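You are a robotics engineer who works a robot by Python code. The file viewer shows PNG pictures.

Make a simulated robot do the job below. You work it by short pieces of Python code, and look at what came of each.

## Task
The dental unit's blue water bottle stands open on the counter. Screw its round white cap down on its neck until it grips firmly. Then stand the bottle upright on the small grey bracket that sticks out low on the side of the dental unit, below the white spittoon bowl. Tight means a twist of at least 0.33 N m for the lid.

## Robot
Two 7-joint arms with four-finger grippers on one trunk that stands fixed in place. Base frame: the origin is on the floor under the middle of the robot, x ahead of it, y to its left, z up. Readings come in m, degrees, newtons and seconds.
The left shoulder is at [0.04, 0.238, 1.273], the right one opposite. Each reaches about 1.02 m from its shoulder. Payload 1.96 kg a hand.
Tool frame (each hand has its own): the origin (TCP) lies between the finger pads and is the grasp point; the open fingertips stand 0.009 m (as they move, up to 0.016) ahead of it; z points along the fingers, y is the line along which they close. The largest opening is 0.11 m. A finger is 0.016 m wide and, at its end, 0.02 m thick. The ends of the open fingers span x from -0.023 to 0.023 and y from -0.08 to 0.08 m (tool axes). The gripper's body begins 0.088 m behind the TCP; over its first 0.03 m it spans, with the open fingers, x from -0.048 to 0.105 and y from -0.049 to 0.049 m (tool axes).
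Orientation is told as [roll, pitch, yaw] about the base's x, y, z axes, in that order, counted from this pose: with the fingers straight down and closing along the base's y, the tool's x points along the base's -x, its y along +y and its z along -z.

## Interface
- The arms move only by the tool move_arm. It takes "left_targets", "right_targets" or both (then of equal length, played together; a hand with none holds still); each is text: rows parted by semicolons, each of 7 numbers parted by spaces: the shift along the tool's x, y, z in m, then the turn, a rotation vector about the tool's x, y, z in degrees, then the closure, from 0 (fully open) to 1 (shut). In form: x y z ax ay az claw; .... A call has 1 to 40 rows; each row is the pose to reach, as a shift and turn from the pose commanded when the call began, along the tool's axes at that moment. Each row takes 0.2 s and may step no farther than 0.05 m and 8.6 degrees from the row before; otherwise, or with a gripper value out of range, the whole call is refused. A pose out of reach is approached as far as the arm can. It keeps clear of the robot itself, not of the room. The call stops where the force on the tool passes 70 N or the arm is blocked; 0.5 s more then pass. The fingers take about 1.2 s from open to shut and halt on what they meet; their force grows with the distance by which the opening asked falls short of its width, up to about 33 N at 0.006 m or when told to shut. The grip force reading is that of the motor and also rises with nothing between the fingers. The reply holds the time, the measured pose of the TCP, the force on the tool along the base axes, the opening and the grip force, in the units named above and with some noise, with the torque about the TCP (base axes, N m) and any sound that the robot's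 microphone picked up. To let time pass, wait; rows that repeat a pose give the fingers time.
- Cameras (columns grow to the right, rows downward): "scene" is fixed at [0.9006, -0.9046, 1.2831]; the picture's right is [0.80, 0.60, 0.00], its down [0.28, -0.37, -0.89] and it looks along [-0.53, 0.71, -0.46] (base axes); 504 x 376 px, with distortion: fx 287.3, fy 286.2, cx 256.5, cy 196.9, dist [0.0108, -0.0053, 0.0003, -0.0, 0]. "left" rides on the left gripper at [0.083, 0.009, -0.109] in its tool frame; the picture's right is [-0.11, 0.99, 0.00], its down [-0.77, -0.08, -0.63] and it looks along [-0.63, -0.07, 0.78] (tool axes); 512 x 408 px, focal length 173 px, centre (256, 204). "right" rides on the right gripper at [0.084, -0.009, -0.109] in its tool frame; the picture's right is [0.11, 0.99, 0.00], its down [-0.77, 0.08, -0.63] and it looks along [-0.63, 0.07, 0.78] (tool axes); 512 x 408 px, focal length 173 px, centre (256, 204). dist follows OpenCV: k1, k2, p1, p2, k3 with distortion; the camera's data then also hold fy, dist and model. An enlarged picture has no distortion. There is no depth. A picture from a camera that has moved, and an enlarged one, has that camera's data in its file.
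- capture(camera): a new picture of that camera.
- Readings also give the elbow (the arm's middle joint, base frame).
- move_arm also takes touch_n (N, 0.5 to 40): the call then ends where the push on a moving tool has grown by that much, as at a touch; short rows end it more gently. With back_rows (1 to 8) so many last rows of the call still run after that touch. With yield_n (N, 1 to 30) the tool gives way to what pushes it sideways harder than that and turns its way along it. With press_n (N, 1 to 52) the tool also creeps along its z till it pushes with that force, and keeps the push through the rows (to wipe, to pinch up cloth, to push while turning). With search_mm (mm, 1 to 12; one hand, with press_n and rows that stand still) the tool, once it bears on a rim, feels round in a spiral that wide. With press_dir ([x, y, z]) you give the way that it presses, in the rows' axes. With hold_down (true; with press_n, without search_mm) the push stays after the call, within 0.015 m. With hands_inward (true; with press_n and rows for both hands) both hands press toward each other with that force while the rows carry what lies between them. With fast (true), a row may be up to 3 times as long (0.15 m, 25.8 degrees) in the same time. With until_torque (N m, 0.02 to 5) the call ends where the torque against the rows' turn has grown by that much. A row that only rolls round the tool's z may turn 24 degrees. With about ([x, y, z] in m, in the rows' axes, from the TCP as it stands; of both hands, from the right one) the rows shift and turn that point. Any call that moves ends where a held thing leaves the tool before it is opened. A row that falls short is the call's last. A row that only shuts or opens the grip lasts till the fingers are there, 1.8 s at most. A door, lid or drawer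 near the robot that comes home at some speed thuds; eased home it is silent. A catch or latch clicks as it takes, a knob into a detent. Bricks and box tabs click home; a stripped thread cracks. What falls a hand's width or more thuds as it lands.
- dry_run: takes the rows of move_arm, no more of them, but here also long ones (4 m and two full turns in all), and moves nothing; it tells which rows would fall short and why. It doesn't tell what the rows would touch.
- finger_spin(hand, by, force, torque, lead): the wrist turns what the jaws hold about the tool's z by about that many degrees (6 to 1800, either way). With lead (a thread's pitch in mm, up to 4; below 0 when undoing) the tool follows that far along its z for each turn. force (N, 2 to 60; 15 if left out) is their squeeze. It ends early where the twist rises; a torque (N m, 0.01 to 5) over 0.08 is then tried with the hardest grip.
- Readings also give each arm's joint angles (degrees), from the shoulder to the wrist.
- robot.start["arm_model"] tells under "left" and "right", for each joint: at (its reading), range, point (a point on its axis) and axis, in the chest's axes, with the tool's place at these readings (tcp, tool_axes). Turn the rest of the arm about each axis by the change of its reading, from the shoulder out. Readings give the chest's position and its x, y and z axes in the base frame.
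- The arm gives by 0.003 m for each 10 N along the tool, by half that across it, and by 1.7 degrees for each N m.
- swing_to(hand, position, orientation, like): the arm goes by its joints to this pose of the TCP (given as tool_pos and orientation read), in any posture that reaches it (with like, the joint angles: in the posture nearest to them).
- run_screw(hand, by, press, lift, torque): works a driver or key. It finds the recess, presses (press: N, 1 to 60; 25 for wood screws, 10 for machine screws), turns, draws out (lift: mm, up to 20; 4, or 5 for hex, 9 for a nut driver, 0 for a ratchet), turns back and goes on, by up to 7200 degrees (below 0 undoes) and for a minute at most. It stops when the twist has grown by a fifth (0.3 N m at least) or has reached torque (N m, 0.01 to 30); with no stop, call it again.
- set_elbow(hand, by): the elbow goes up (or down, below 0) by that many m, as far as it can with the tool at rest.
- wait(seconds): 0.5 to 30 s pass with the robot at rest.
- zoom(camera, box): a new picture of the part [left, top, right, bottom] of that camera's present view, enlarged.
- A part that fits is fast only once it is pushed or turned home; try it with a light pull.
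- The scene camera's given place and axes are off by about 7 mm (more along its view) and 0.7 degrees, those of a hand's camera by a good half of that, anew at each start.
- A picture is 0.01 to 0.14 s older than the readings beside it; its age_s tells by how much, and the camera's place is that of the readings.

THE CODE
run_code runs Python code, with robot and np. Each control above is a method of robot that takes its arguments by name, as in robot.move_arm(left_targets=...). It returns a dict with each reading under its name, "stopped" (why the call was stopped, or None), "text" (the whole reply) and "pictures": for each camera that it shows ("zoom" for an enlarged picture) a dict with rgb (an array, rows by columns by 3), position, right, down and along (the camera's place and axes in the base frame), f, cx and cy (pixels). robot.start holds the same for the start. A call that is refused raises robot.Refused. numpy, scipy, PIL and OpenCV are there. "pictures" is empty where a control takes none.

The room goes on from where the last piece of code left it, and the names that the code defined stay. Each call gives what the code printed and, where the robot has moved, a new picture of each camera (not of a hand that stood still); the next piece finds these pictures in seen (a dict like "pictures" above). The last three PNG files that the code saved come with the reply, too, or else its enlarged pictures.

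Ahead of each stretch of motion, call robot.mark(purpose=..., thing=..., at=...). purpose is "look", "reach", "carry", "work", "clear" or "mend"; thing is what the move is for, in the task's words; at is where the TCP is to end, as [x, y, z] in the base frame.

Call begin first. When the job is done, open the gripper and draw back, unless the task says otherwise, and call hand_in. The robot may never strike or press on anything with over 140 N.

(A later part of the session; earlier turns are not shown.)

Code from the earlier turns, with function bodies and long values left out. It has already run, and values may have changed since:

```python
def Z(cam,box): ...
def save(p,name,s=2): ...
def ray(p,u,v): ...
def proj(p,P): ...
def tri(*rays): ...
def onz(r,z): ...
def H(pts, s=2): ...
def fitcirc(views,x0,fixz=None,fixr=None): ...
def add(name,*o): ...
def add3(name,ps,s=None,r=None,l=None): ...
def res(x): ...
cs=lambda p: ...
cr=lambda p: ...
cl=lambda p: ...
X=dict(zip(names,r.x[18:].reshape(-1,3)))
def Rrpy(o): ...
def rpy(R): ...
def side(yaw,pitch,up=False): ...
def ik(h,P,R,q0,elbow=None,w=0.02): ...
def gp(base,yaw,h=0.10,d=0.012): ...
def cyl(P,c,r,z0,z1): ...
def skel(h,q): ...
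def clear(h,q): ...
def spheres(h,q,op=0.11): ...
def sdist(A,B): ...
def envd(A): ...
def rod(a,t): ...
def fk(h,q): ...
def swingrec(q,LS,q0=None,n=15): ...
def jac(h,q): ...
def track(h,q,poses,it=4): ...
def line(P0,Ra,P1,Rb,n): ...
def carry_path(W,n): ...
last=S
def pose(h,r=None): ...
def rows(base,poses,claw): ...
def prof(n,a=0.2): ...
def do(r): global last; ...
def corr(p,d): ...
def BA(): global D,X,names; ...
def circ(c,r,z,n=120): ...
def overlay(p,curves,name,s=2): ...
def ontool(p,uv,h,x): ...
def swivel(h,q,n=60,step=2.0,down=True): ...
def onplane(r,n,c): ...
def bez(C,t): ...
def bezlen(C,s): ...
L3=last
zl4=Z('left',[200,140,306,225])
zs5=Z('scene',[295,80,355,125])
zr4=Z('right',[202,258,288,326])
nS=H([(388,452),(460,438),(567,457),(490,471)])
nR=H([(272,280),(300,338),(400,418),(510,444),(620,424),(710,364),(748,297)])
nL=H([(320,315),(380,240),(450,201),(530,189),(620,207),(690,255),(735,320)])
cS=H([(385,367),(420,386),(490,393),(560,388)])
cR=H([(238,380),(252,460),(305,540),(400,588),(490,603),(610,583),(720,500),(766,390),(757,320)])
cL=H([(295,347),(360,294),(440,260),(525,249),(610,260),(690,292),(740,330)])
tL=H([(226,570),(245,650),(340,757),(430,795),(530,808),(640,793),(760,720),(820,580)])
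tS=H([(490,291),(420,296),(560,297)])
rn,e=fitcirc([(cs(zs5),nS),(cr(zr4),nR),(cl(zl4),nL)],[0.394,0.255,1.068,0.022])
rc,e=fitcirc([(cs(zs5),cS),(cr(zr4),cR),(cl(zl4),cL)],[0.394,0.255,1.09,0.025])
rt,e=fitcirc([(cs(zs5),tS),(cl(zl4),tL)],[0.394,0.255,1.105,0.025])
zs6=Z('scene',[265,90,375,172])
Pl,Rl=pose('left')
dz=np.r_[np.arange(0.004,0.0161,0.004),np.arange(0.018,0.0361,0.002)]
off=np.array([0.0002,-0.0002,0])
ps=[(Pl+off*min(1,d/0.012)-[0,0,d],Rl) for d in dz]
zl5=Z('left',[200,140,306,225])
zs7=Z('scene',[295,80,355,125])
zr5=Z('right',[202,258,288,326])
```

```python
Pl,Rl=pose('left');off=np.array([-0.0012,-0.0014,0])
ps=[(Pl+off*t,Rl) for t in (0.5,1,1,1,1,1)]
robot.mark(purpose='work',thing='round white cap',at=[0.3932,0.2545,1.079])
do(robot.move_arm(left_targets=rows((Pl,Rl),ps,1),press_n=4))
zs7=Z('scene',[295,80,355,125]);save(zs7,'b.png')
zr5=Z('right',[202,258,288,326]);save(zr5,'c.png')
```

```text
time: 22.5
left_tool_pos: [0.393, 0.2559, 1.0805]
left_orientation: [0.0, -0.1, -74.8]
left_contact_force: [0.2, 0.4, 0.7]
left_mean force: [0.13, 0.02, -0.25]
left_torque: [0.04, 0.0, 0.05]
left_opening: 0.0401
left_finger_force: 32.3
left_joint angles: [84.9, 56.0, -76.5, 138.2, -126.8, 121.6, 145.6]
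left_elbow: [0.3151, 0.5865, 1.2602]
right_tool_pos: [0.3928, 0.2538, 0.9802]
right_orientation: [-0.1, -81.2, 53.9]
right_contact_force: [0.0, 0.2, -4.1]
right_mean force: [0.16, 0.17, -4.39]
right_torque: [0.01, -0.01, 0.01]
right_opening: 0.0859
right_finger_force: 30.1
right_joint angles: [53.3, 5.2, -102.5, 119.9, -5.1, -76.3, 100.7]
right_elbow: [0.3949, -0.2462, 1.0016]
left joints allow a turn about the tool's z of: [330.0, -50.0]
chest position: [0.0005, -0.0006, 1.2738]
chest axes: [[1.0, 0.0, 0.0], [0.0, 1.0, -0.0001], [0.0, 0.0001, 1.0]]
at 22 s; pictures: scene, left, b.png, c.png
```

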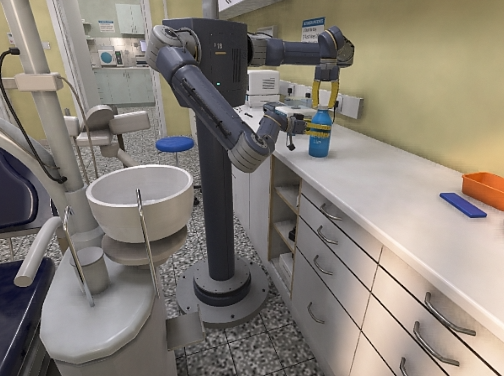

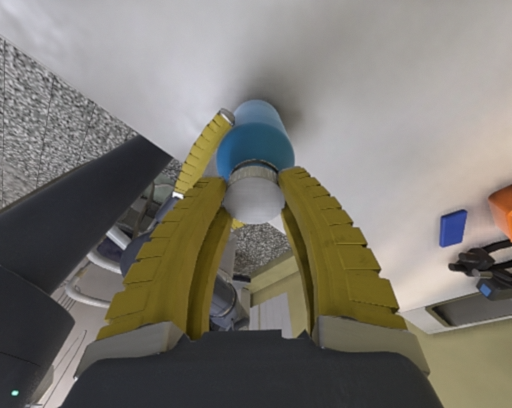

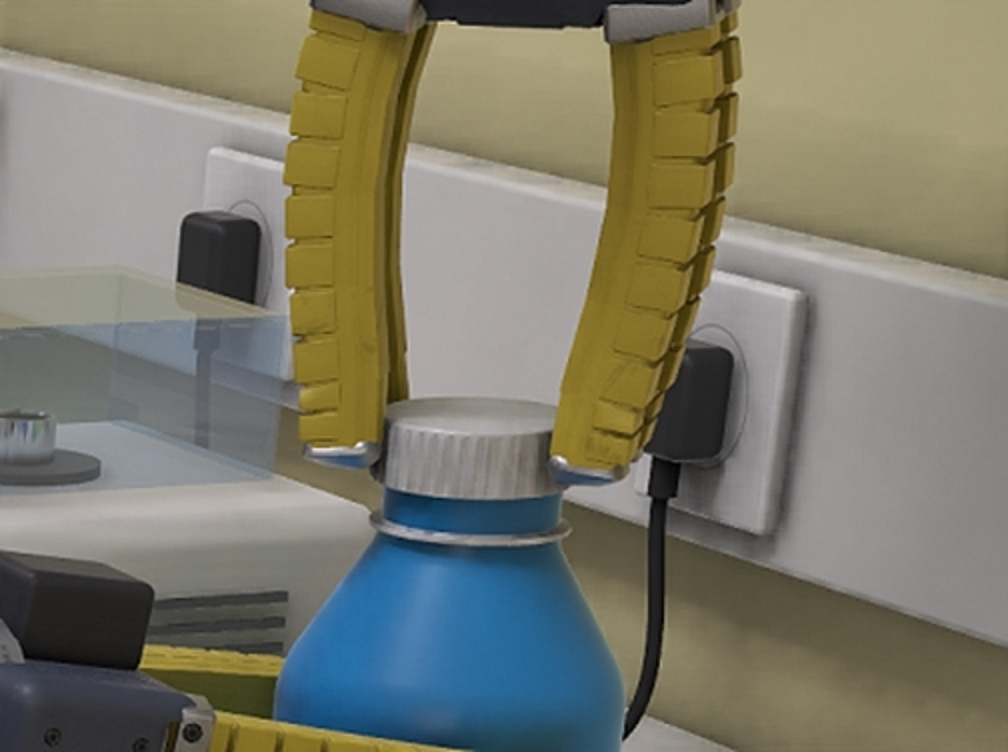

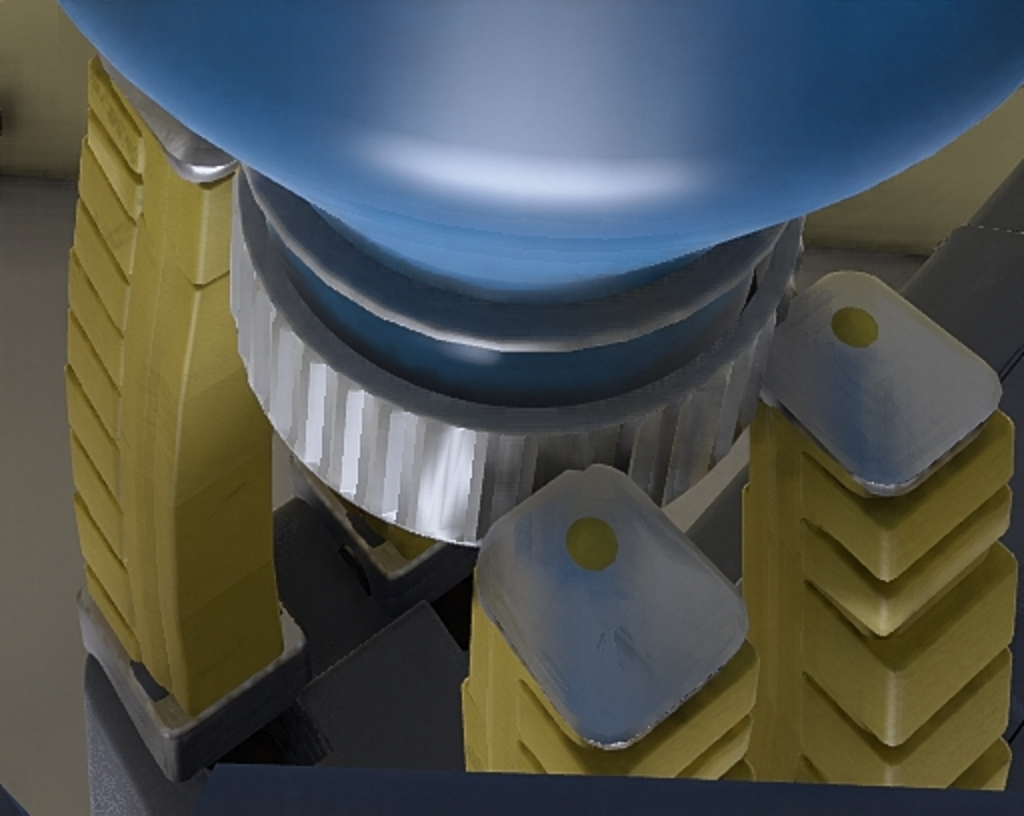

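```python
ang=np.r_[0,0,0,5,np.arange(15,316,15)]
txt='; '.join('0 0 0 0 0 %.1f 1'%a for a in ang)
robot.mark(purpose='work',thing='round white cap',at=[0.393,0.2555,1.074])
do(robot.move_arm(left_targets=txt,press_n=6,until_torque=0.2))
zl5=Z('left',[200,140,306,225]);save(zl5,'a.png')
zs7=Z('scene',[295,80,355,125]);save(zs7,'b.png')
zr5=Z('right',[202,258,288,326]);save(zr5,'c.png')
```

```text
time: 27.5
left_tool_pos: [0.3933, 0.2543, 1.0746]
left_orientation: [-0.4, -0.1, 30.6]
left_contact_force: [1.4, -0.5, 2.0]
left_torque: [-0.07, -0.06, -0.36]
left_opening: 0.0397
left_finger_force: 30.7
left_joint angles: [107.5, 55.7, -105.7, 138.3, -114.5, 98.1, -98.5]
left_elbow: [0.3032, 0.5846, 1.3451]
right_tool_pos: [0.393, 0.2538, 0.9802]
right_orientation: [-0.5, -81.1, 54.4]
right_contact_force: [-0.4, -0.6, -5.6]
right_torque: [-0.03, -0.1, 0.33]
right_opening: 0.0859
right_finger_force: 30.7
right_joint angles: [53.5, 5.3, -102.6, 119.9, -5.1, -75.8, 100.6]
right_elbow: [0.3908, -0.2485, 1.0027]
left joints allow a turn about the tool's z of: [80.0, -310.0]
chest position: [0.0003, -0.0006, 1.2738]
chest axes: [[1.0, -0.0001, 0.0], [0.0001, 1.0, -0.0001], [0.0, 0.0001, 1.0]]
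stopped in row 23 (left hand): the torque grew by the amount asked; the commanded pose is now the measured one
at 27 s; pictures: scene, left, a.png, b.png, c.png
```

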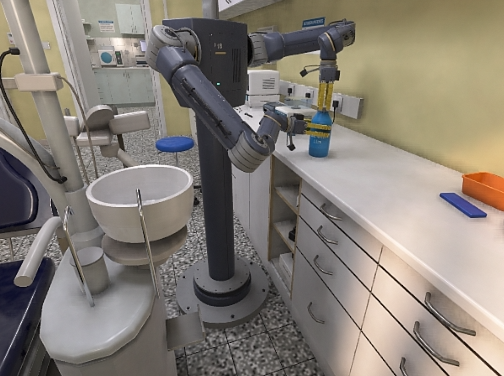

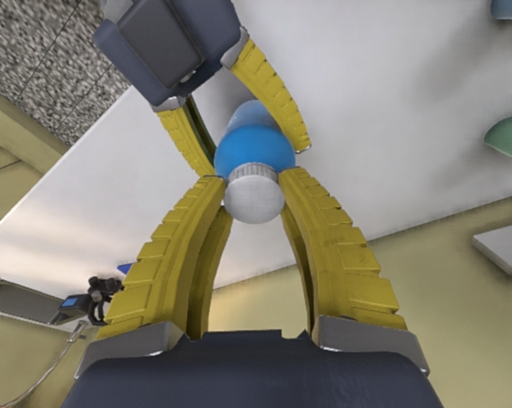

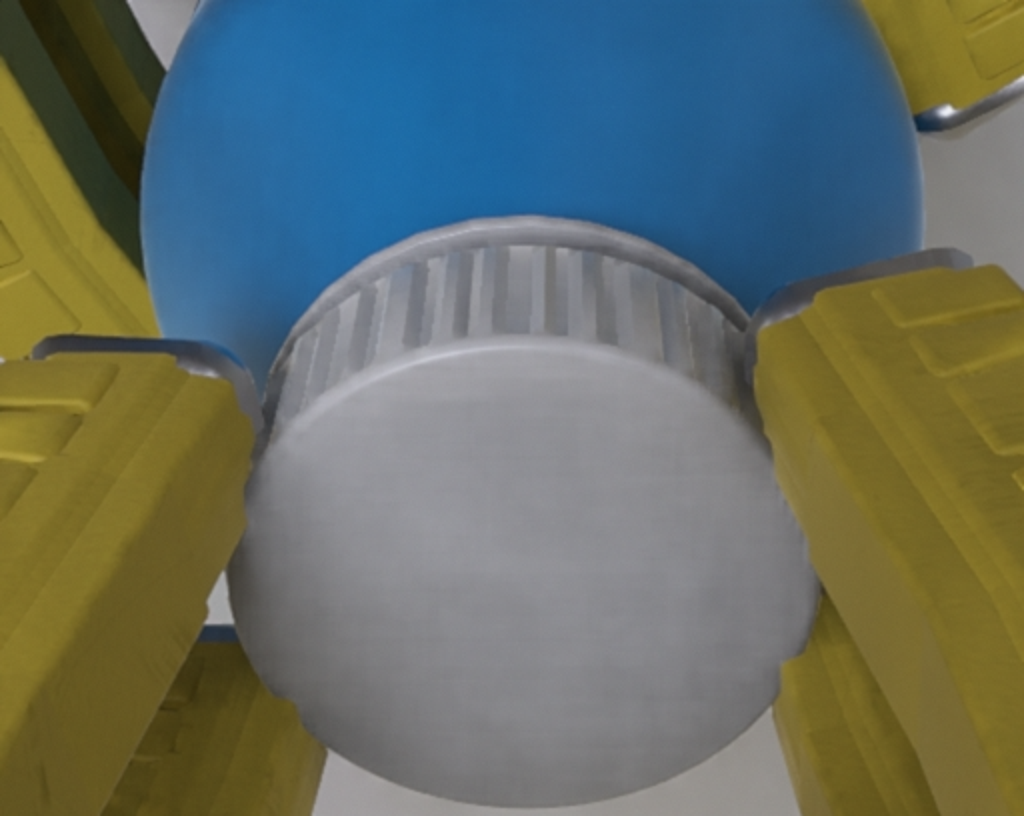

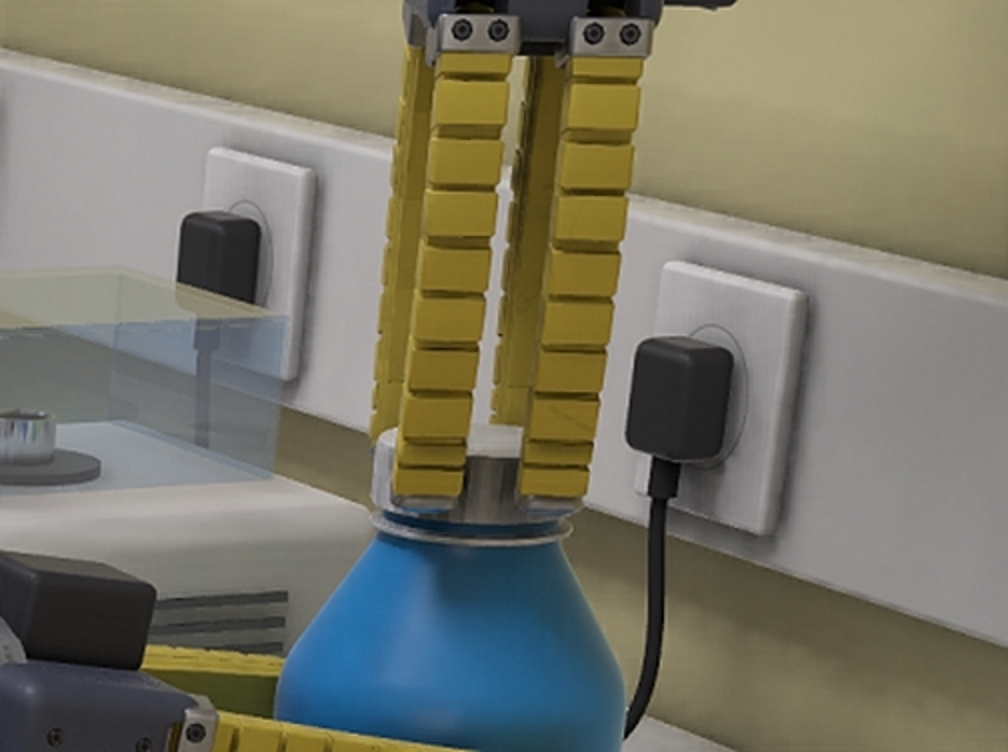

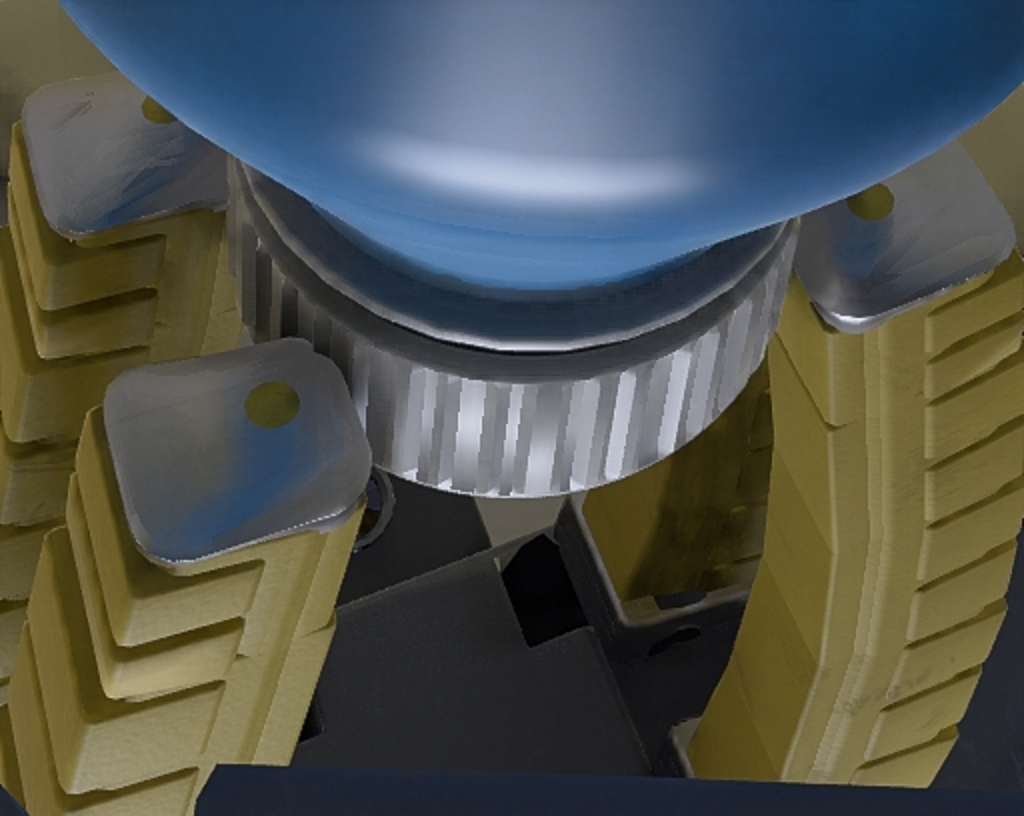

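```python
def brief(r):
    global last;last=r
    print(r['time'],{k:r[k] for k in r if any(k.endswith(e) for e in('tool_pos','orientation','contact_force','torque','opening'))},r['stopped'],[l for l in r['text'].split('\n') if 'sound' in l or 'heard' in l or 'micro' in l])
brief(robot.move_arm(left_targets='0 0 0 0 0 1.5 1; 0 0 0 0 0 3 1'))
print(last['text'])
```

```text
28.5 {'left_tool_pos': [0.3933, 0.2545, 1.0747], 'left_orientation': [-0.6, -0.1, 28.5], 'left_contact_force': [0.6, -0.6, 1.7], 'left_torque': [0.01, -0.08, 0.38], 'left_opening': 0.0397, 'right_tool_pos': [0.3931, 0.254, 0.9803], 'right_orientation': [-0.7, -81.1, 53.8], 'right_contact_force': [-1.6, 0.6, -5.9], 'right_torque': [0.02, -0.08, -0.36], 'right_opening': 0.0859} None []
time: 28.5
left_tool_pos: [0.3933, 0.2545, 1.0747]
left_orientation: [-0.6, -0.1, 28.5]
left_contact_force: [0.6, -0.6, 1.7]
left_torque: [0.01, -0.08, 0.38]
left_opening: 0.0397
left_finger_force: 30.4
left_joint angles: [107.6, 55.8, -105.8, 138.4, -114.5, 97.9, -100.5]
left_elbow: [0.3062, 0.5877, 1.3473]
right_tool_pos: [0.3931, 0.254, 0.9803]
right_orientation: [-0.7, -81.1, 53.8]
right_contact_force: [-1.6, 0.6, -5.9]
right_torque: [0.02, -0.08, -0.36]
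right_opening: 0.0859
right_finger_force: 30.5
right_joint angles: [52.8, 5.0, -102.2, 119.8, -5.0, -77.1, 100.5]
right_elbow: [0.3912, -0.2454, 0.9984]
left joints allow a turn about the tool's z of: [70.0, -310.0]
chest position: [0.0005, -0.0006, 1.2738]
chest axes: [[1.0, 0.0, -0.0001], [0.0, 1.0, -0.0001], [0.0001, 0.0001, 1.0]]
at 28 s; pictures: scene
```

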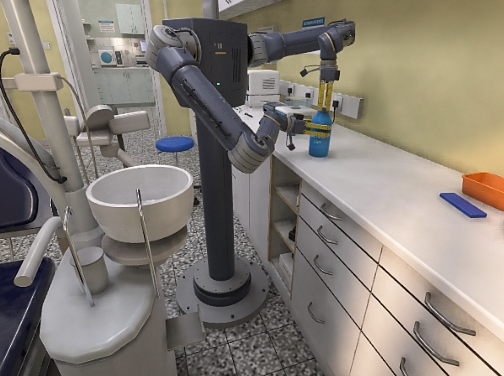

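```python
brief(robot.move_arm(left_targets='0 0 0 0 0 1 1; 0 0 0 0 0 2 1'))
zl6=Z('left',[200,140,306,225]);save(zl6,'a.png')
zr6=Z('right',[202,258,288,326]);save(zr6,'c.png')
```

```text
29.3 {'left_tool_pos': [0.3933, 0.2544, 1.0748], 'left_orientation': [-0.4, -0.1, 26.5], 'left_contact_force': [1.9, -1.2, 0.1], 'left_torque': [0.0, -0.04, 0.43], 'left_opening': 0.0397, 'right_tool_pos': [0.3932, 0.2539, 0.9804], 'right_orientation': [-1.2, -81.2, 53.9], 'right_contact_force': [-1.7, 0.2, -5.6], 'right_torque': [0.0, -0.11, -0.43], 'right_opening': 0.0859} None []
at 29 s; pictures: scene, a.png, c.png
```

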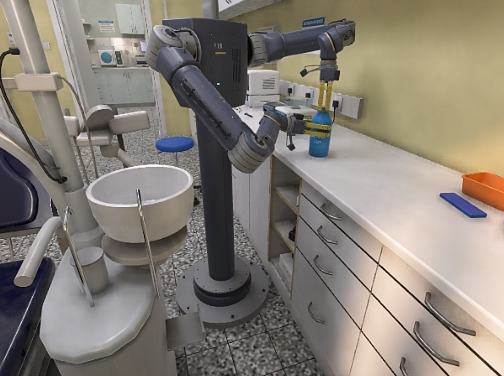

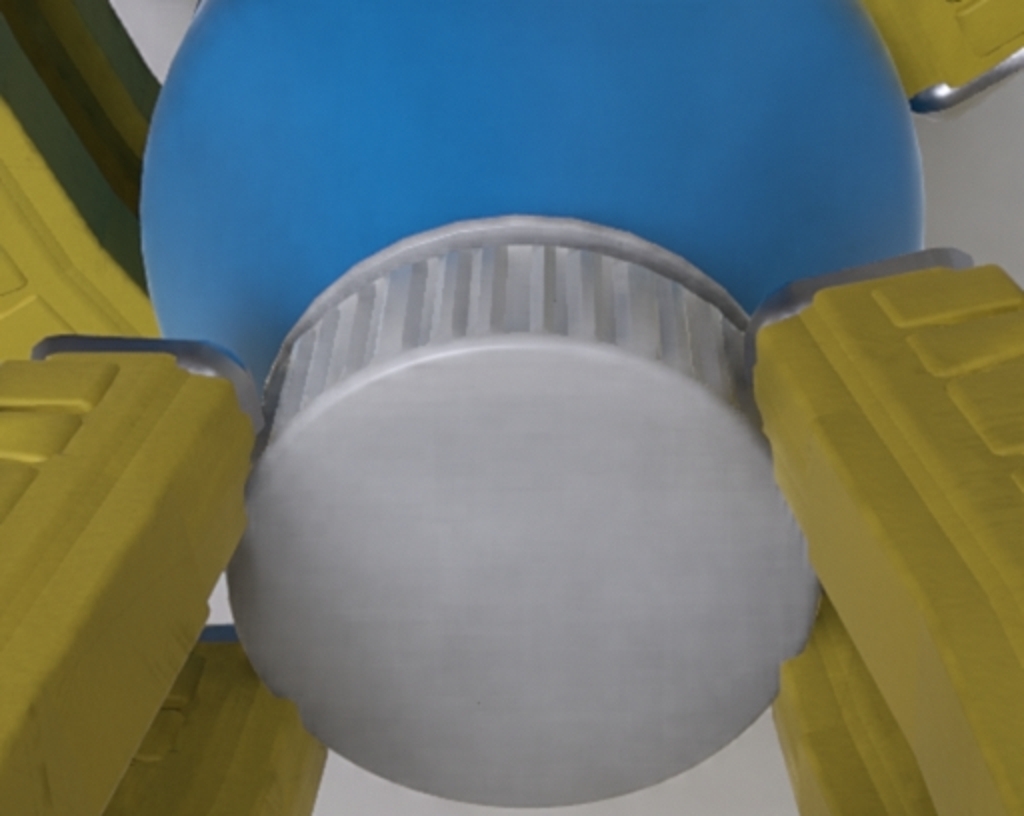

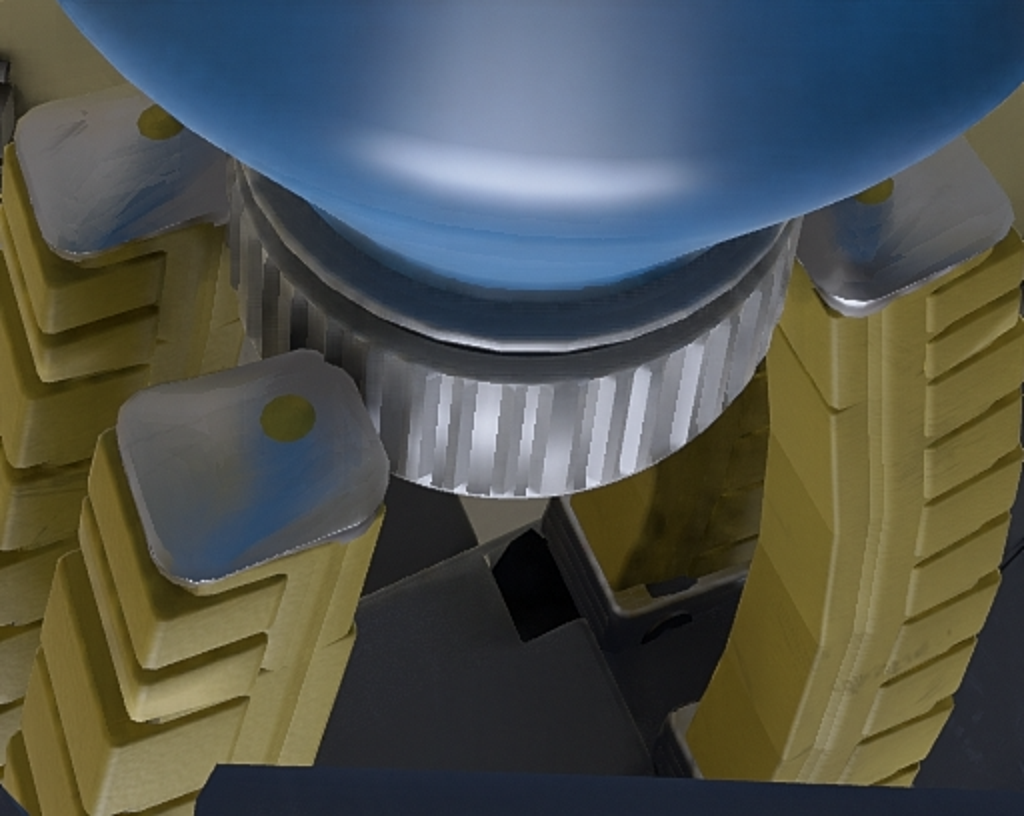

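```python
brief(robot.move_arm(left_targets='0 0 0 0 0 1.5 1; 0 0 0 0 0 3 1'))
if 0.42<last['left_torque'][2]<0.8:
    Pl,Rl=pose('left');T=Pl+[0.05,0.045,0.10]
    s=prof(7,0.35);ps=[(Pl,Rl)]+[(p,Rl) for p in bezlen([Pl,Pl+[0,0,0.085],T],s)]
    txt=rows((Pl,Rl),ps,np.r_[0.35,0.35*(1-s)])
    print(robot.dry_run(left_targets=txt)['text'])
    robot.mark(purpose='clear',thing='round white cap',at=T.tolist())
    do(robot.move_arm(left_targets=txt))
    zs8=Z('scene',[265,90,375,172]);save(zs8,'b.png')
    zr7=Z('right',[202,258,288,326]);save(zr7,'c.png')
```

```text
30.0 {'left_tool_pos': [0.394, 0.254, 1.075], 'left_orientation': [-0.2, 0.0, 23.4], 'left_contact_force': [-0.2, 0.6, 0.2], 'left_torque': [-0.09, -0.01, 0.5], 'left_opening': 0.039, 'right_tool_pos': [0.393, 0.2546, 0.9798], 'right_orientation': [-0.2, -81.2, 53.0], 'right_contact_force': [-0.9, 0.6, -3.9], 'right_torque': [0.06, -0.08, -0.52], 'right_opening': 0.0859} None []
every row is in reach
time: 32.4
left_tool_pos: [0.4432, 0.299, 1.1745]
left_orientation: [-0.2, 0.0, 23.1]
left_contact_force: [0.1, -0.6, 0.0]
left_torque: [0.01, 0.03, 0.04]
left_opening: 0.1089
left_finger_force: 0.1
left_joint angles: [119.6, 58.3, -105.1, 125.5, -106.5, 108.8, -126.8]
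left_elbow: [0.2695, 0.5976, 1.3975]
right_tool_pos: [0.3919, 0.2523, 0.9812]
right_orientation: [0.4, -80.8, 52.9]
right_contact_force: [-0.1, 0.0, -5.6]
right_torque: [-0.01, 0.0, 0.0]
right_opening: 0.0859
right_finger_force: 30.3
right_joint angles: [53.0, 5.1, -102.1, 120.0, -4.4, -76.8, 100.2]
right_elbow: [0.3924, -0.2452, 1.0008]
left joints allow a turn about the tool's z of: [40.0, -330.0]
chest position: [0.0005, -0.0006, 1.2738]
chest axes: [[1.0, 0.0, -0.0001], [0.0, 1.0, -0.0001], [0.0001, 0.0001, 1.0]]
at 32 s; pictures: scene, left, b.png, c.png
```

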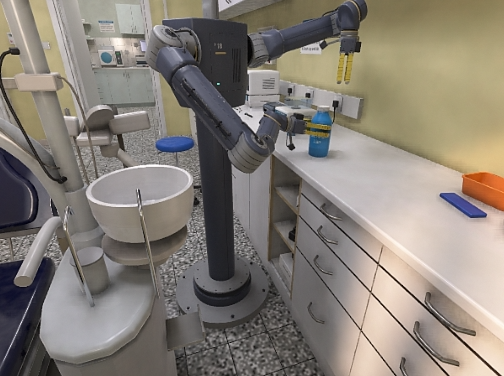

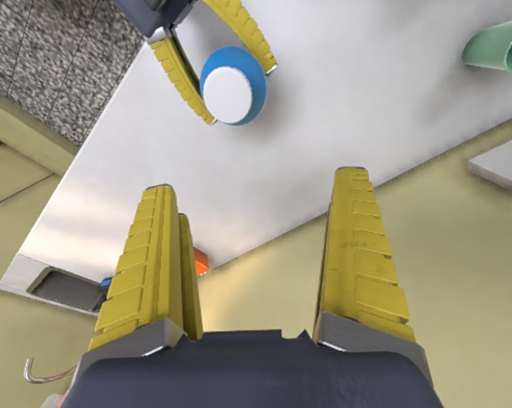

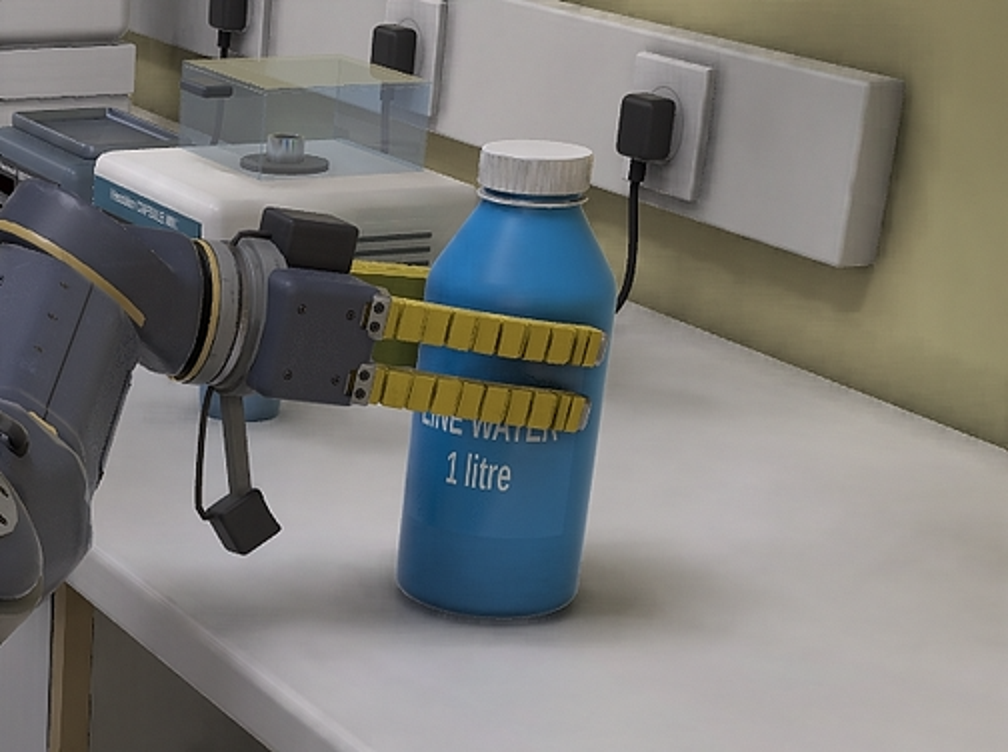

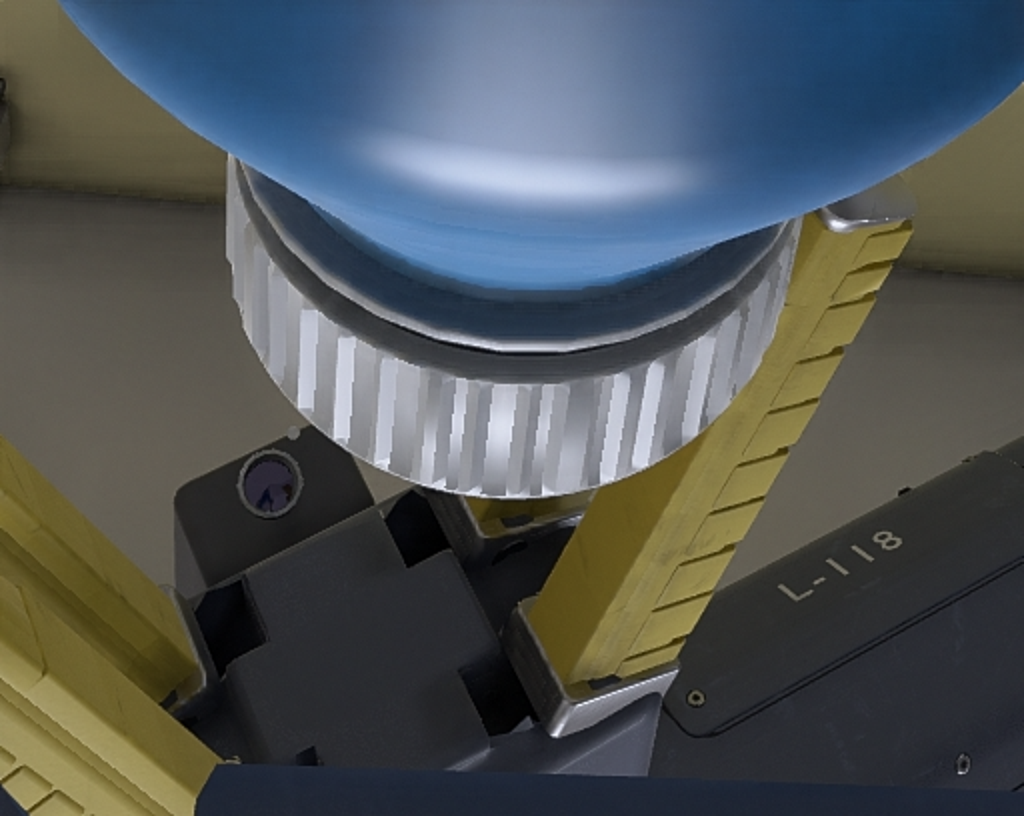

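```python
P3,R3=pose('right',L3)
bT=R3.T@(np.array([0.3945,0.2535,0.862])-P3);aT=R3.T@np.array([0,0,1.]);print(bT,aT)
PIT=8.8
Kc=[X[k] for k in('KinnerFar','KinnerNear','KlipNearTop','KlipFarTop')]
BRK=np.r_[np.mean(Kc,0)[:2],0.4385];nk=(Kc[2]+Kc[3]-Kc[0]-Kc[1])[:2];print(BRK,np.linalg.norm(nk)/2);nk=np.r_[nk/np.linalg.norm(nk),0];print(nk)
BRK=BRK-0.001*nk
def botsph(q):
    p,R=fk('right',q)[:2];return np.array([(*(p+R@(bT+aT*h)),r) for h,r in((0.044,0.044),(0.09,0.044),(0.14,0.044),(0.185,0.028))]+[(*(p+R@(bT+R3.T@[0.044*np.cos(a),0.044*np.sin(a),0])),0) for a in np.arange(8)*np.pi/4])
def col(q):
    A=spheres('right',q,0.088)[4:];return (cyl(A[:,:3],(0,0),0.075,0,1.05)-A[:,3]).min()
def rep(q):
    p,R,pts,_=fk('right',q);print('  ',q.round(0),p.round(3),'el',pts[3].round(3),'tilt %.0f'%np.degrees(np.arccos(min(1,(R@aT)[2]))),envd(spheres('right',q,0.088))[:2],envd(botsph(q))[:2],'col %.3f'%col(q))
qr=np.array(last['right_joint angles']);Pr,Rr=pose('right')
def tcp_for(base,yaw): R=side(yaw,PIT);return base-R@bT,R
EY=-100
qE,e=ik('right',*tcp_for(BRK,EY),np.array([12,-8,42,42,-90,-85,157.]),np.array([0.15,-0.17,0.85]));rep(qE)
qP=track('right',qE,line(*tcp_for(BRK,EY),*tcp_for(BRK+[0.055,0.115,0.05],-92),8))[-1];rep(qP)
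qU=track('right',qr,[(Pr+[0,0,0.04],Rr)])[-1]
print('one swing')
for t in np.linspace(0,1,11):rep(qU+(qP-qU)*t)
print('swivel')
Qs=swivel('right',qr,n=75)
for x in Qs[::8]:rep(x)
```

```text
[ 0.1167 -0.0014  0.0189] [-0.9882  0.     -0.153 ]
[ 0.3274 -0.5166  0.4385] 0.11471810812298032
[0.5519 0.8339 0.    ]
   [ 14. -10.  49.  42. -99. -81. 157.] [ 0.328 -0.517  0.557] el [ 0.166 -0.189  0.851] tilt 0 [0.104 0.264] [0.093 0.483] col 0.107
   [  11.  -22.   43.   56. -103.  -80.  149.] [ 0.383 -0.402  0.607] el [ 0.146 -0.091  0.868] tilt 0 [0.114 0.153] [0.078 0.357] col 0.041
one swing
   [ 55.   4. -99. 124.   2. -81.  98.] [0.392 0.252 1.021] el [ 0.401 -0.239  1.015] tilt 0 [0.136 0.065] [0.589 0.041] col 0.136
   [ 51.   2. -85. 117.  -8. -81. 103.] [0.488 0.247 1.109] el [ 0.385 -0.218  0.995] tilt 16 [0.135 0.127] [0.634 0.121] col 0.190
   [ 46.  -1. -71. 111. -19. -81. 108.] [0.582 0.195 1.17 ] el [ 0.367 -0.199  0.976] tilt 30 [0.136 0.146] [0.64  0.183] col 0.176
   [ 42.  -4. -56. 104. -29. -81. 113.] [0.664 0.106 1.191] el [ 0.347 -0.183  0.958] tilt 40 [0.137 0.134] [0.616 0.211] col 0.163
   [ 38.  -6. -42.  97. -40. -81. 118.] [ 0.721 -0.003  1.17 ] el [ 0.326 -0.167  0.942] tilt 45 [0.139 0.121] [0.565 0.195] col 0.149
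   [ 33.  -9. -28.  90. -50. -81. 123.] [ 0.746 -0.117  1.111] el [ 0.302 -0.154  0.926] tilt 46 [0.142 0.104] [0.491 0.135] col 0.136
   [ 29. -12. -14.  83. -61. -81. 129.] [ 0.736 -0.221  1.022] el [ 0.276 -0.141  0.91 ] tilt 42 [0.146 0.067] [0.404 0.045] col 0.122
   [ 24. -14.   0.  77. -71. -81. 134.] [ 0.69  -0.307  0.917] el [ 0.247 -0.129  0.897] tilt 35 [0.153 0.02 ] [0.315 0.059] col 0.105
   [ 20. -17.  14.  70. -82. -81. 139.] [ 0.612 -0.367  0.806] el [ 0.216 -0.117  0.885] tilt 24 [0.161 0.036] [0.23 0.17] col 0.089
   [ 16. -20.  29.  63. -92. -81. 144.] [ 0.508 -0.399  0.699] el [ 0.182 -0.104  0.875] tilt 13 [0.13  0.096] [0.145 0.273] col 0.070
   [  11.  -22.   43.   56. -103.  -80.  149.] [ 0.383 -0.402  0.607] el [ 0.146 -0.091  0.868] tilt 0 [0.114 0.153] [0.078 0.357] col 0.041
swivel
   [  53.    5. -102.  120.   -4.  -77.  100.] [0.393 0.253 0.981] el [ 0.39  -0.246  1.001] tilt 0 [0.121 0.025] [0.59  0.001] col 0.138
   [ 46.   6. -95. 120.  -5. -72.  89.] [0.393 0.253 0.981] el [ 0.355 -0.253  0.961] tilt 0 [0.087 0.025] [0.59  0.001] col 0.138
   [ 38.   6. -88. 120.  -5. -67.  78.] [0.393 0.253 0.981] el [ 0.315 -0.255  0.926] tilt 0 [0.064 0.025] [0.59  0.001] col 0.138
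   [ 31.   6. -81. 120.  -3. -63.  66.] [0.393 0.253 0.981] el [ 0.272 -0.249  0.896] tilt 0 [0.057 0.025] [0.59  0.001] col 0.134
   [ 24.   4. -74. 120.  -1. -60.  54.] [0.393 0.253 0.981] el [ 0.228 -0.238  0.871] tilt 0 [0.064 0.025] [0.59  0.001] col 0.124
   [ 17.   2. -67. 120.   2. -57.  42.] [0.393 0.253 0.981] el [ 0.183 -0.221  0.854] tilt 0 [0.082 0.025] [0.59  0.001] col 0.106
   [ 11.  -1. -61. 120.   6. -55.  30.] [0.393 0.253 0.981] el [ 0.139 -0.199  0.843] tilt 0 [0.108 0.025] [0.59  0.001] col 0.080
   [  5.  -5. -56. 120.  11. -54.  18.] [0.393 0.253 0.981] el [ 0.096 -0.173  0.838] tilt 0 [0.138 0.025] [0.59  0.001] col 0.045
   [ -1.  -9. -50. 120.  17. -54.   6.] [0.393 0.253 0.981] el [ 0.055 -0.142  0.841] tilt 0 [0.168 0.025] [0.59  0.001] col 0.005
   [ -6. -14. -45. 120.  22. -55.  -6.] [0.393 0.253 0.981] el [ 0.018 -0.108  0.85 ] tilt 0 [0.2   0.025] [0.59  0.001] col -0.037
at 32 s; pictures: none, as the robot has not moved
```

```python
robot.mark(purpose='carry',thing='blue water bottle',at=Pr.tolist())
do(robot.set_elbow(hand='right',by=-0.152))
rep(np.array(last['right_joint angles']))
```

```text
time: 34.2
left_tool_pos: [0.4429, 0.2988, 1.1745]
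left_orientation: [-0.2, -0.1, 23.1]
left_contact_force: [-0.2, -0.2, -0.6]
left_torque: [0.02, -0.01, -0.02]
left_opening: 0.1089
left_finger_force: 0.4
left_joint angles: [119.6, 58.3, -105.1, 125.6, -106.5, 108.8, -126.7]
left_elbow: [0.2695, 0.5976, 1.3975]
right_tool_pos: [0.392, 0.2528, 0.981]
right_orientation: [-0.7, -81.2, 54.0]
right_contact_force: [-0.9, 1.1, -3.8]
right_torque: [0.05, 0.08, 0.0]
right_opening: 0.0859
right_finger_force: 30.2
right_joint angles: [16.8, 1.7, -67.1, 119.8, 1.8, -56.0, 41.7]
right_elbow: [0.1807, -0.2184, 0.8525]
chest position: [0.0003, -0.0006, 1.2738]
chest axes: [[1.0, 0.0, 0.0002], [0.0, 1.0, -0.0001], [-0.0002, 0.0001, 1.0]]
   [ 17.   2. -67. 120.   2. -56.  42.] [0.394 0.253 0.98 ] el [ 0.18  -0.221  0.853] tilt 0 [0.082 0.024] [0.59 0.  ] col 0.105
at 34 s; pictures: scene
```

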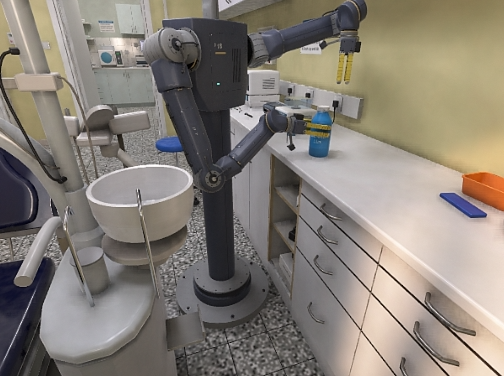

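```python
qr=np.array(last['right_joint angles']);Pr,Rr=pose('right');B0=Pr+Rr@bT
y0=np.degrees(np.arctan2(Rr[1,2],Rr[0,2]));print(B0,y0)
from scipy.interpolate import BSpline
def spl(W,s):
    W=np.array(W,float);k=3;m=len(W);t=np.r_[[0]*k,np.linspace(0,1,m-k+1),[1]*k];sp=BSpline(t,W,k)
    T=np.linspace(0,1,400);P=sp(T);L=np.r_[0,np.cumsum(np.hypot(np.linalg.norm(np.diff(P[:,:3],axis=0),axis=1),np.diff(P[:,3])*0.004))]
    return [tcp_for(x[:3],x[3]) for x in sp(np.interp(np.array(s)*L[-1],L,T))]
for EY,PY,mid in ((-95,-90,[[0.52,0.10,0.91,22],[0.55,-0.12,0.91,-14],[0.54,-0.26,0.72,-42],[0.47,-0.35,0.50,-68]]),
                  (-92,-86,[[0.52,0.08,0.91,12],[0.52,-0.14,0.91,-28],[0.51,-0.26,0.72,-52],[0.45,-0.35,0.50,-72]])):
    PRE=BRK+[0.045,0.115,0.05]
    W=[[*B0,y0],[*(B0+[0.005,-0.005,0.05]),y0-2]]+mid+[[*PRE,PY]]
    ps=spl(W,prof(36,0.15));ps2=line(*ps[-1],*tcp_for(BRK+[0,0,0.047],EY),6)+[tcp_for(BRK,EY)]
    Q=track('right',qr,ps+ps2)
    print(EY)
    for q in list(Q[2:36:3])+list(Q[-2:]):rep(q)
    print(robot.dry_run(right_targets=rows((Pr,Rr),ps+ps2[-2:],1))['text'])
```

```text
[0.3938 0.2525 0.8628] 53.29166255645186
-95
   [ 17.   0. -65. 123.   3. -62.  42.] [0.401 0.242 1.005] el [ 0.181 -0.212  0.853] tilt 0 [0.09  0.048] [0.581 0.025] col 0.105
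   [ 14.  -0. -59. 127.  -0. -70.  45.] [0.445 0.183 1.027] el [ 0.165 -0.209  0.849] tilt 0 [0.095 0.07 ] [0.537 0.047] col 0.106
   [ 11.  -0. -51. 129.  -8. -74.  48.] [0.493 0.103 1.029] el [ 0.145 -0.212  0.843] tilt 0 [0.097 0.075] [0.481 0.049] col 0.108
   [  8.  -0. -44. 130. -16. -77.  52.] [0.525 0.016 1.026] el [ 0.126 -0.213  0.839] tilt 0 [0.1   0.085] [0.42  0.046] col 0.106
   [  5.  -0. -37. 129. -25. -79.  58.] [ 0.54  -0.073  1.01 ] el [ 0.104 -0.217  0.835] tilt 0 [0.103 0.096] [0.356 0.03 ] col 0.104
   [  1.   1. -30. 124. -36. -78.  68.] [ 0.544 -0.153  0.962] el [ 0.075 -0.226  0.831] tilt 0 [0.107 0.084] [0.298 0.061] col 0.101
   [ -3.   0. -24. 114. -49. -76.  83.] [ 0.538 -0.216  0.886] el [ 0.048 -0.225  0.83 ] tilt 0 [0.118 0.089] [0.25  0.116] col 0.094
   [ -4.  -2. -19. 100. -59. -77. 101.] [ 0.521 -0.265  0.8  ] el [ 0.037 -0.213  0.83 ] tilt 0 [0.13  0.107] [0.209 0.167] col 0.083
   [ -3.  -5. -12.  84. -66. -82. 119.] [ 0.494 -0.309  0.714] el [ 0.047 -0.194  0.832] tilt 0 [0.139 0.115] [0.178 0.219] col 0.069
   [ -0.  -8.  -2.  68. -69. -89. 137.] [ 0.449 -0.353  0.643] el [ 0.072 -0.175  0.835] tilt 0 [0.123 0.13 ] [0.134 0.281] col 0.058
   [  2. -10.   7.  60. -67. -96. 147.] [ 0.394 -0.39   0.611] el [ 0.089 -0.165  0.839] tilt 0 [0.114 0.152] [0.087 0.341] col 0.057
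   [  2. -11.  11.  59. -67. -99. 149.] [ 0.373 -0.402  0.607] el [ 0.091 -0.163  0.839] tilt 0 [0.112 0.162] [0.072 0.363] col 0.056
   [ -0.  -3.  15.  63. -61. -93. 145.] [ 0.328 -0.517  0.604] el [ 0.069 -0.225  0.831] tilt 0 [0.071 0.273] [0.046 0.483] col 0.105
   [  5.  -1.  16.  46. -64. -93. 156.] [ 0.328 -0.517  0.557] el [ 0.11  -0.237  0.835] tilt 0 [0.072 0.273] [0.093 0.483] col 0.119
every row is in reach
-92
   [ 16.   0. -65. 123.   3. -62.  42.] [0.401 0.242 1.004] el [ 0.178 -0.211  0.853] tilt 0 [0.091 0.047] [0.581 0.024] col 0.103
   [ 12.  -2. -59. 127.  -3. -70.  45.] [0.438 0.185 1.026] el [ 0.15  -0.198  0.846] tilt 0 [0.106 0.069] [0.537 0.046] col 0.090
   [  8.  -3. -53. 129. -14. -75.  49.] [0.479 0.11  1.029] el [ 0.121 -0.186  0.84 ] tilt 0 [0.122 0.075] [0.482 0.049] col 0.075
   [  5.  -5. -46. 129. -25. -79.  53.] [0.506 0.029 1.028] el [ 0.1   -0.174  0.839] tilt 0 [0.136 0.082] [0.422 0.048] col 0.062
   [  2.  -7. -40. 128. -35. -82.  59.] [ 0.518 -0.057  1.02 ] el [ 0.084 -0.167  0.838] tilt 0 [0.145 0.094] [0.355 0.039] col 0.053
   [ -0.  -6. -32. 125. -44. -84.  69.] [ 0.518 -0.139  0.985] el [ 0.065 -0.172  0.835] tilt 0 [0.147 0.102] [0.29  0.064] col 0.051
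   [ -3.  -6. -25. 116. -53. -83.  83.] [ 0.512 -0.204  0.915] el [ 0.043 -0.18   0.834] tilt 0 [0.148 0.101] [0.239 0.121] col 0.052
   [ -5.  -6. -19. 103. -60. -84. 100.] [ 0.5   -0.254  0.828] el [ 0.032 -0.181  0.834] tilt 0 [0.151 0.088] [0.196 0.17 ] col 0.051
   [ -4.  -7. -12.  88. -65. -86. 117.] [ 0.479 -0.298  0.738] el [ 0.039 -0.176  0.834] tilt 0 [0.148 0.102] [0.172 0.218] col 0.049
   [ -2.  -9.  -4.  72. -68. -90. 134.] [ 0.443 -0.344  0.656] el [ 0.061 -0.171  0.835] tilt 0 [0.116 0.125] [0.13  0.276] col 0.050
   [  0.  -9.   4.  62. -67. -95. 145.] [ 0.394 -0.387  0.612] el [ 0.074 -0.171  0.836] tilt 0 [0.112 0.157] [0.088 0.339] col 0.056
   [ -0.  -9.   7.  62. -66. -96. 147.] [ 0.373 -0.402  0.607] el [ 0.072 -0.172  0.836] tilt 0 [0.112 0.172] [0.072 0.363] col 0.055
   [ -2.  -2.  13.  64. -61. -92. 144.] [ 0.328 -0.517  0.604] el [ 0.055 -0.231  0.83 ] tilt 0 [0.068 0.279] [0.046 0.483] col 0.107
   [  3.  -1.  13.  48. -64. -91. 155.] [ 0.328 -0.517  0.557] el [ 0.095 -0.241  0.833] tilt 0 [0.07  0.279] [0.093 0.483] col 0.119
every row is in reach
at 34 s; pictures: scene
```

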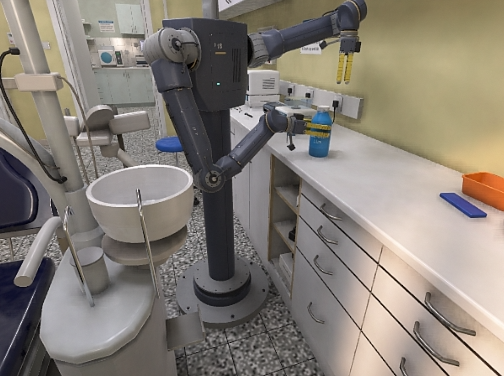

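```python
EY,PY=-95,-90
W=[[*B0,y0],[*(B0+[0.005,-0.005,0.05]),y0-2],[0.515,0.095,0.912,19],[0.54,-0.13,0.915,-18],[0.53,-0.26,0.72,-45],[0.465,-0.35,0.50,-69],[*PRE,PY]]
ps=spl(W,prof(32,0.15));Q=track('right',qr,ps)
print(np.min([[*envd(spheres('right',q,0.088))[:2],*envd(botsph(q))[:2],col(q)] for q in Q[3:]],0));rep(Q[-1])
txt=rows((Pr,Rr),ps,1);dr=robot.dry_run(right_targets=txt)['text'];print(dr)
if dr.startswith('every'):
    robot.mark(purpose='carry',thing='blue water bottle',at=ps[-1][0].tolist())
    do(robot.move_arm(right_targets=txt));rep(np.array(last['right_joint angles']))
    zs9=Z('scene',[120,220,300,376]);P,R=pose('right');B=P+R@bT;print(B)
    overlay(cs(zs9),[circ(B,0.0435,B[2]),circ(BRK,0.0435,BRK[2])],'b.png')
    pr9=robot.capture(camera='right')['pictures']['right']
    overlay(cr(pr9),[np.linspace(Kc[i],Kc[(i+1)%4],30) for i in (0,2)]+[circ(BRK,0.0435,BRK[2]),circ((0.206,-0.518),0.124,0.755)],'c.png')
```

```text
[0.096  0.063  0.072  0.034  0.0562]
   [  2. -10.  10.  59. -66. -99. 149.] [ 0.373 -0.402  0.607] el [ 0.091 -0.164  0.839] tilt 0 [0.112 0.162] [0.072 0.363] col 0.056
every row is in reach
time: 41.1
left_tool_pos: [0.443, 0.2986, 1.1745]
left_orientation: [-0.1, -0.1, 23.1]
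left_contact_force: [0.0, -0.9, -0.2]
left_torque: [0.0, -0.02, 0.01]
left_opening: 0.1089
left_finger_force: 0.3
left_joint angles: [119.6, 58.3, -105.1, 125.6, -106.6, 108.8, -126.7]
left_elbow: [0.2695, 0.5976, 1.3975]
right_tool_pos: [0.3726, -0.4012, 0.6073]
right_orientation: [-2.0, -81.5, -87.9]
right_contact_force: [0.7, 0.7, -4.8]
right_torque: [0.03, -0.01, -0.03]
right_opening: 0.0859
right_finger_force: 29.6
right_joint angles: [2.0, -8.9, 7.0, 59.8, -62.1, -101.7, 149.7]
right_elbow: [0.0882, -0.1735, 0.8382]
right joints allow a turn about the tool's z of: [10.0, -360.0]
chest position: [0.0003, -0.0008, 1.2738]
chest axes: [[1.0, 0.0, 0.0001], [0.0, 1.0, 0.0001], [-0.0001, -0.0001, 1.0]]
   [   2.   -9.    7.   60.  -62. -102.  150.] [ 0.373 -0.402  0.609] el [ 0.088 -0.174  0.837] tilt 0 [0.11  0.163] [0.071 0.363] col 0.064
[ 0.3706 -0.4026  0.4891]
at 41 s; pictures: scene, right, b.png, c.png
```

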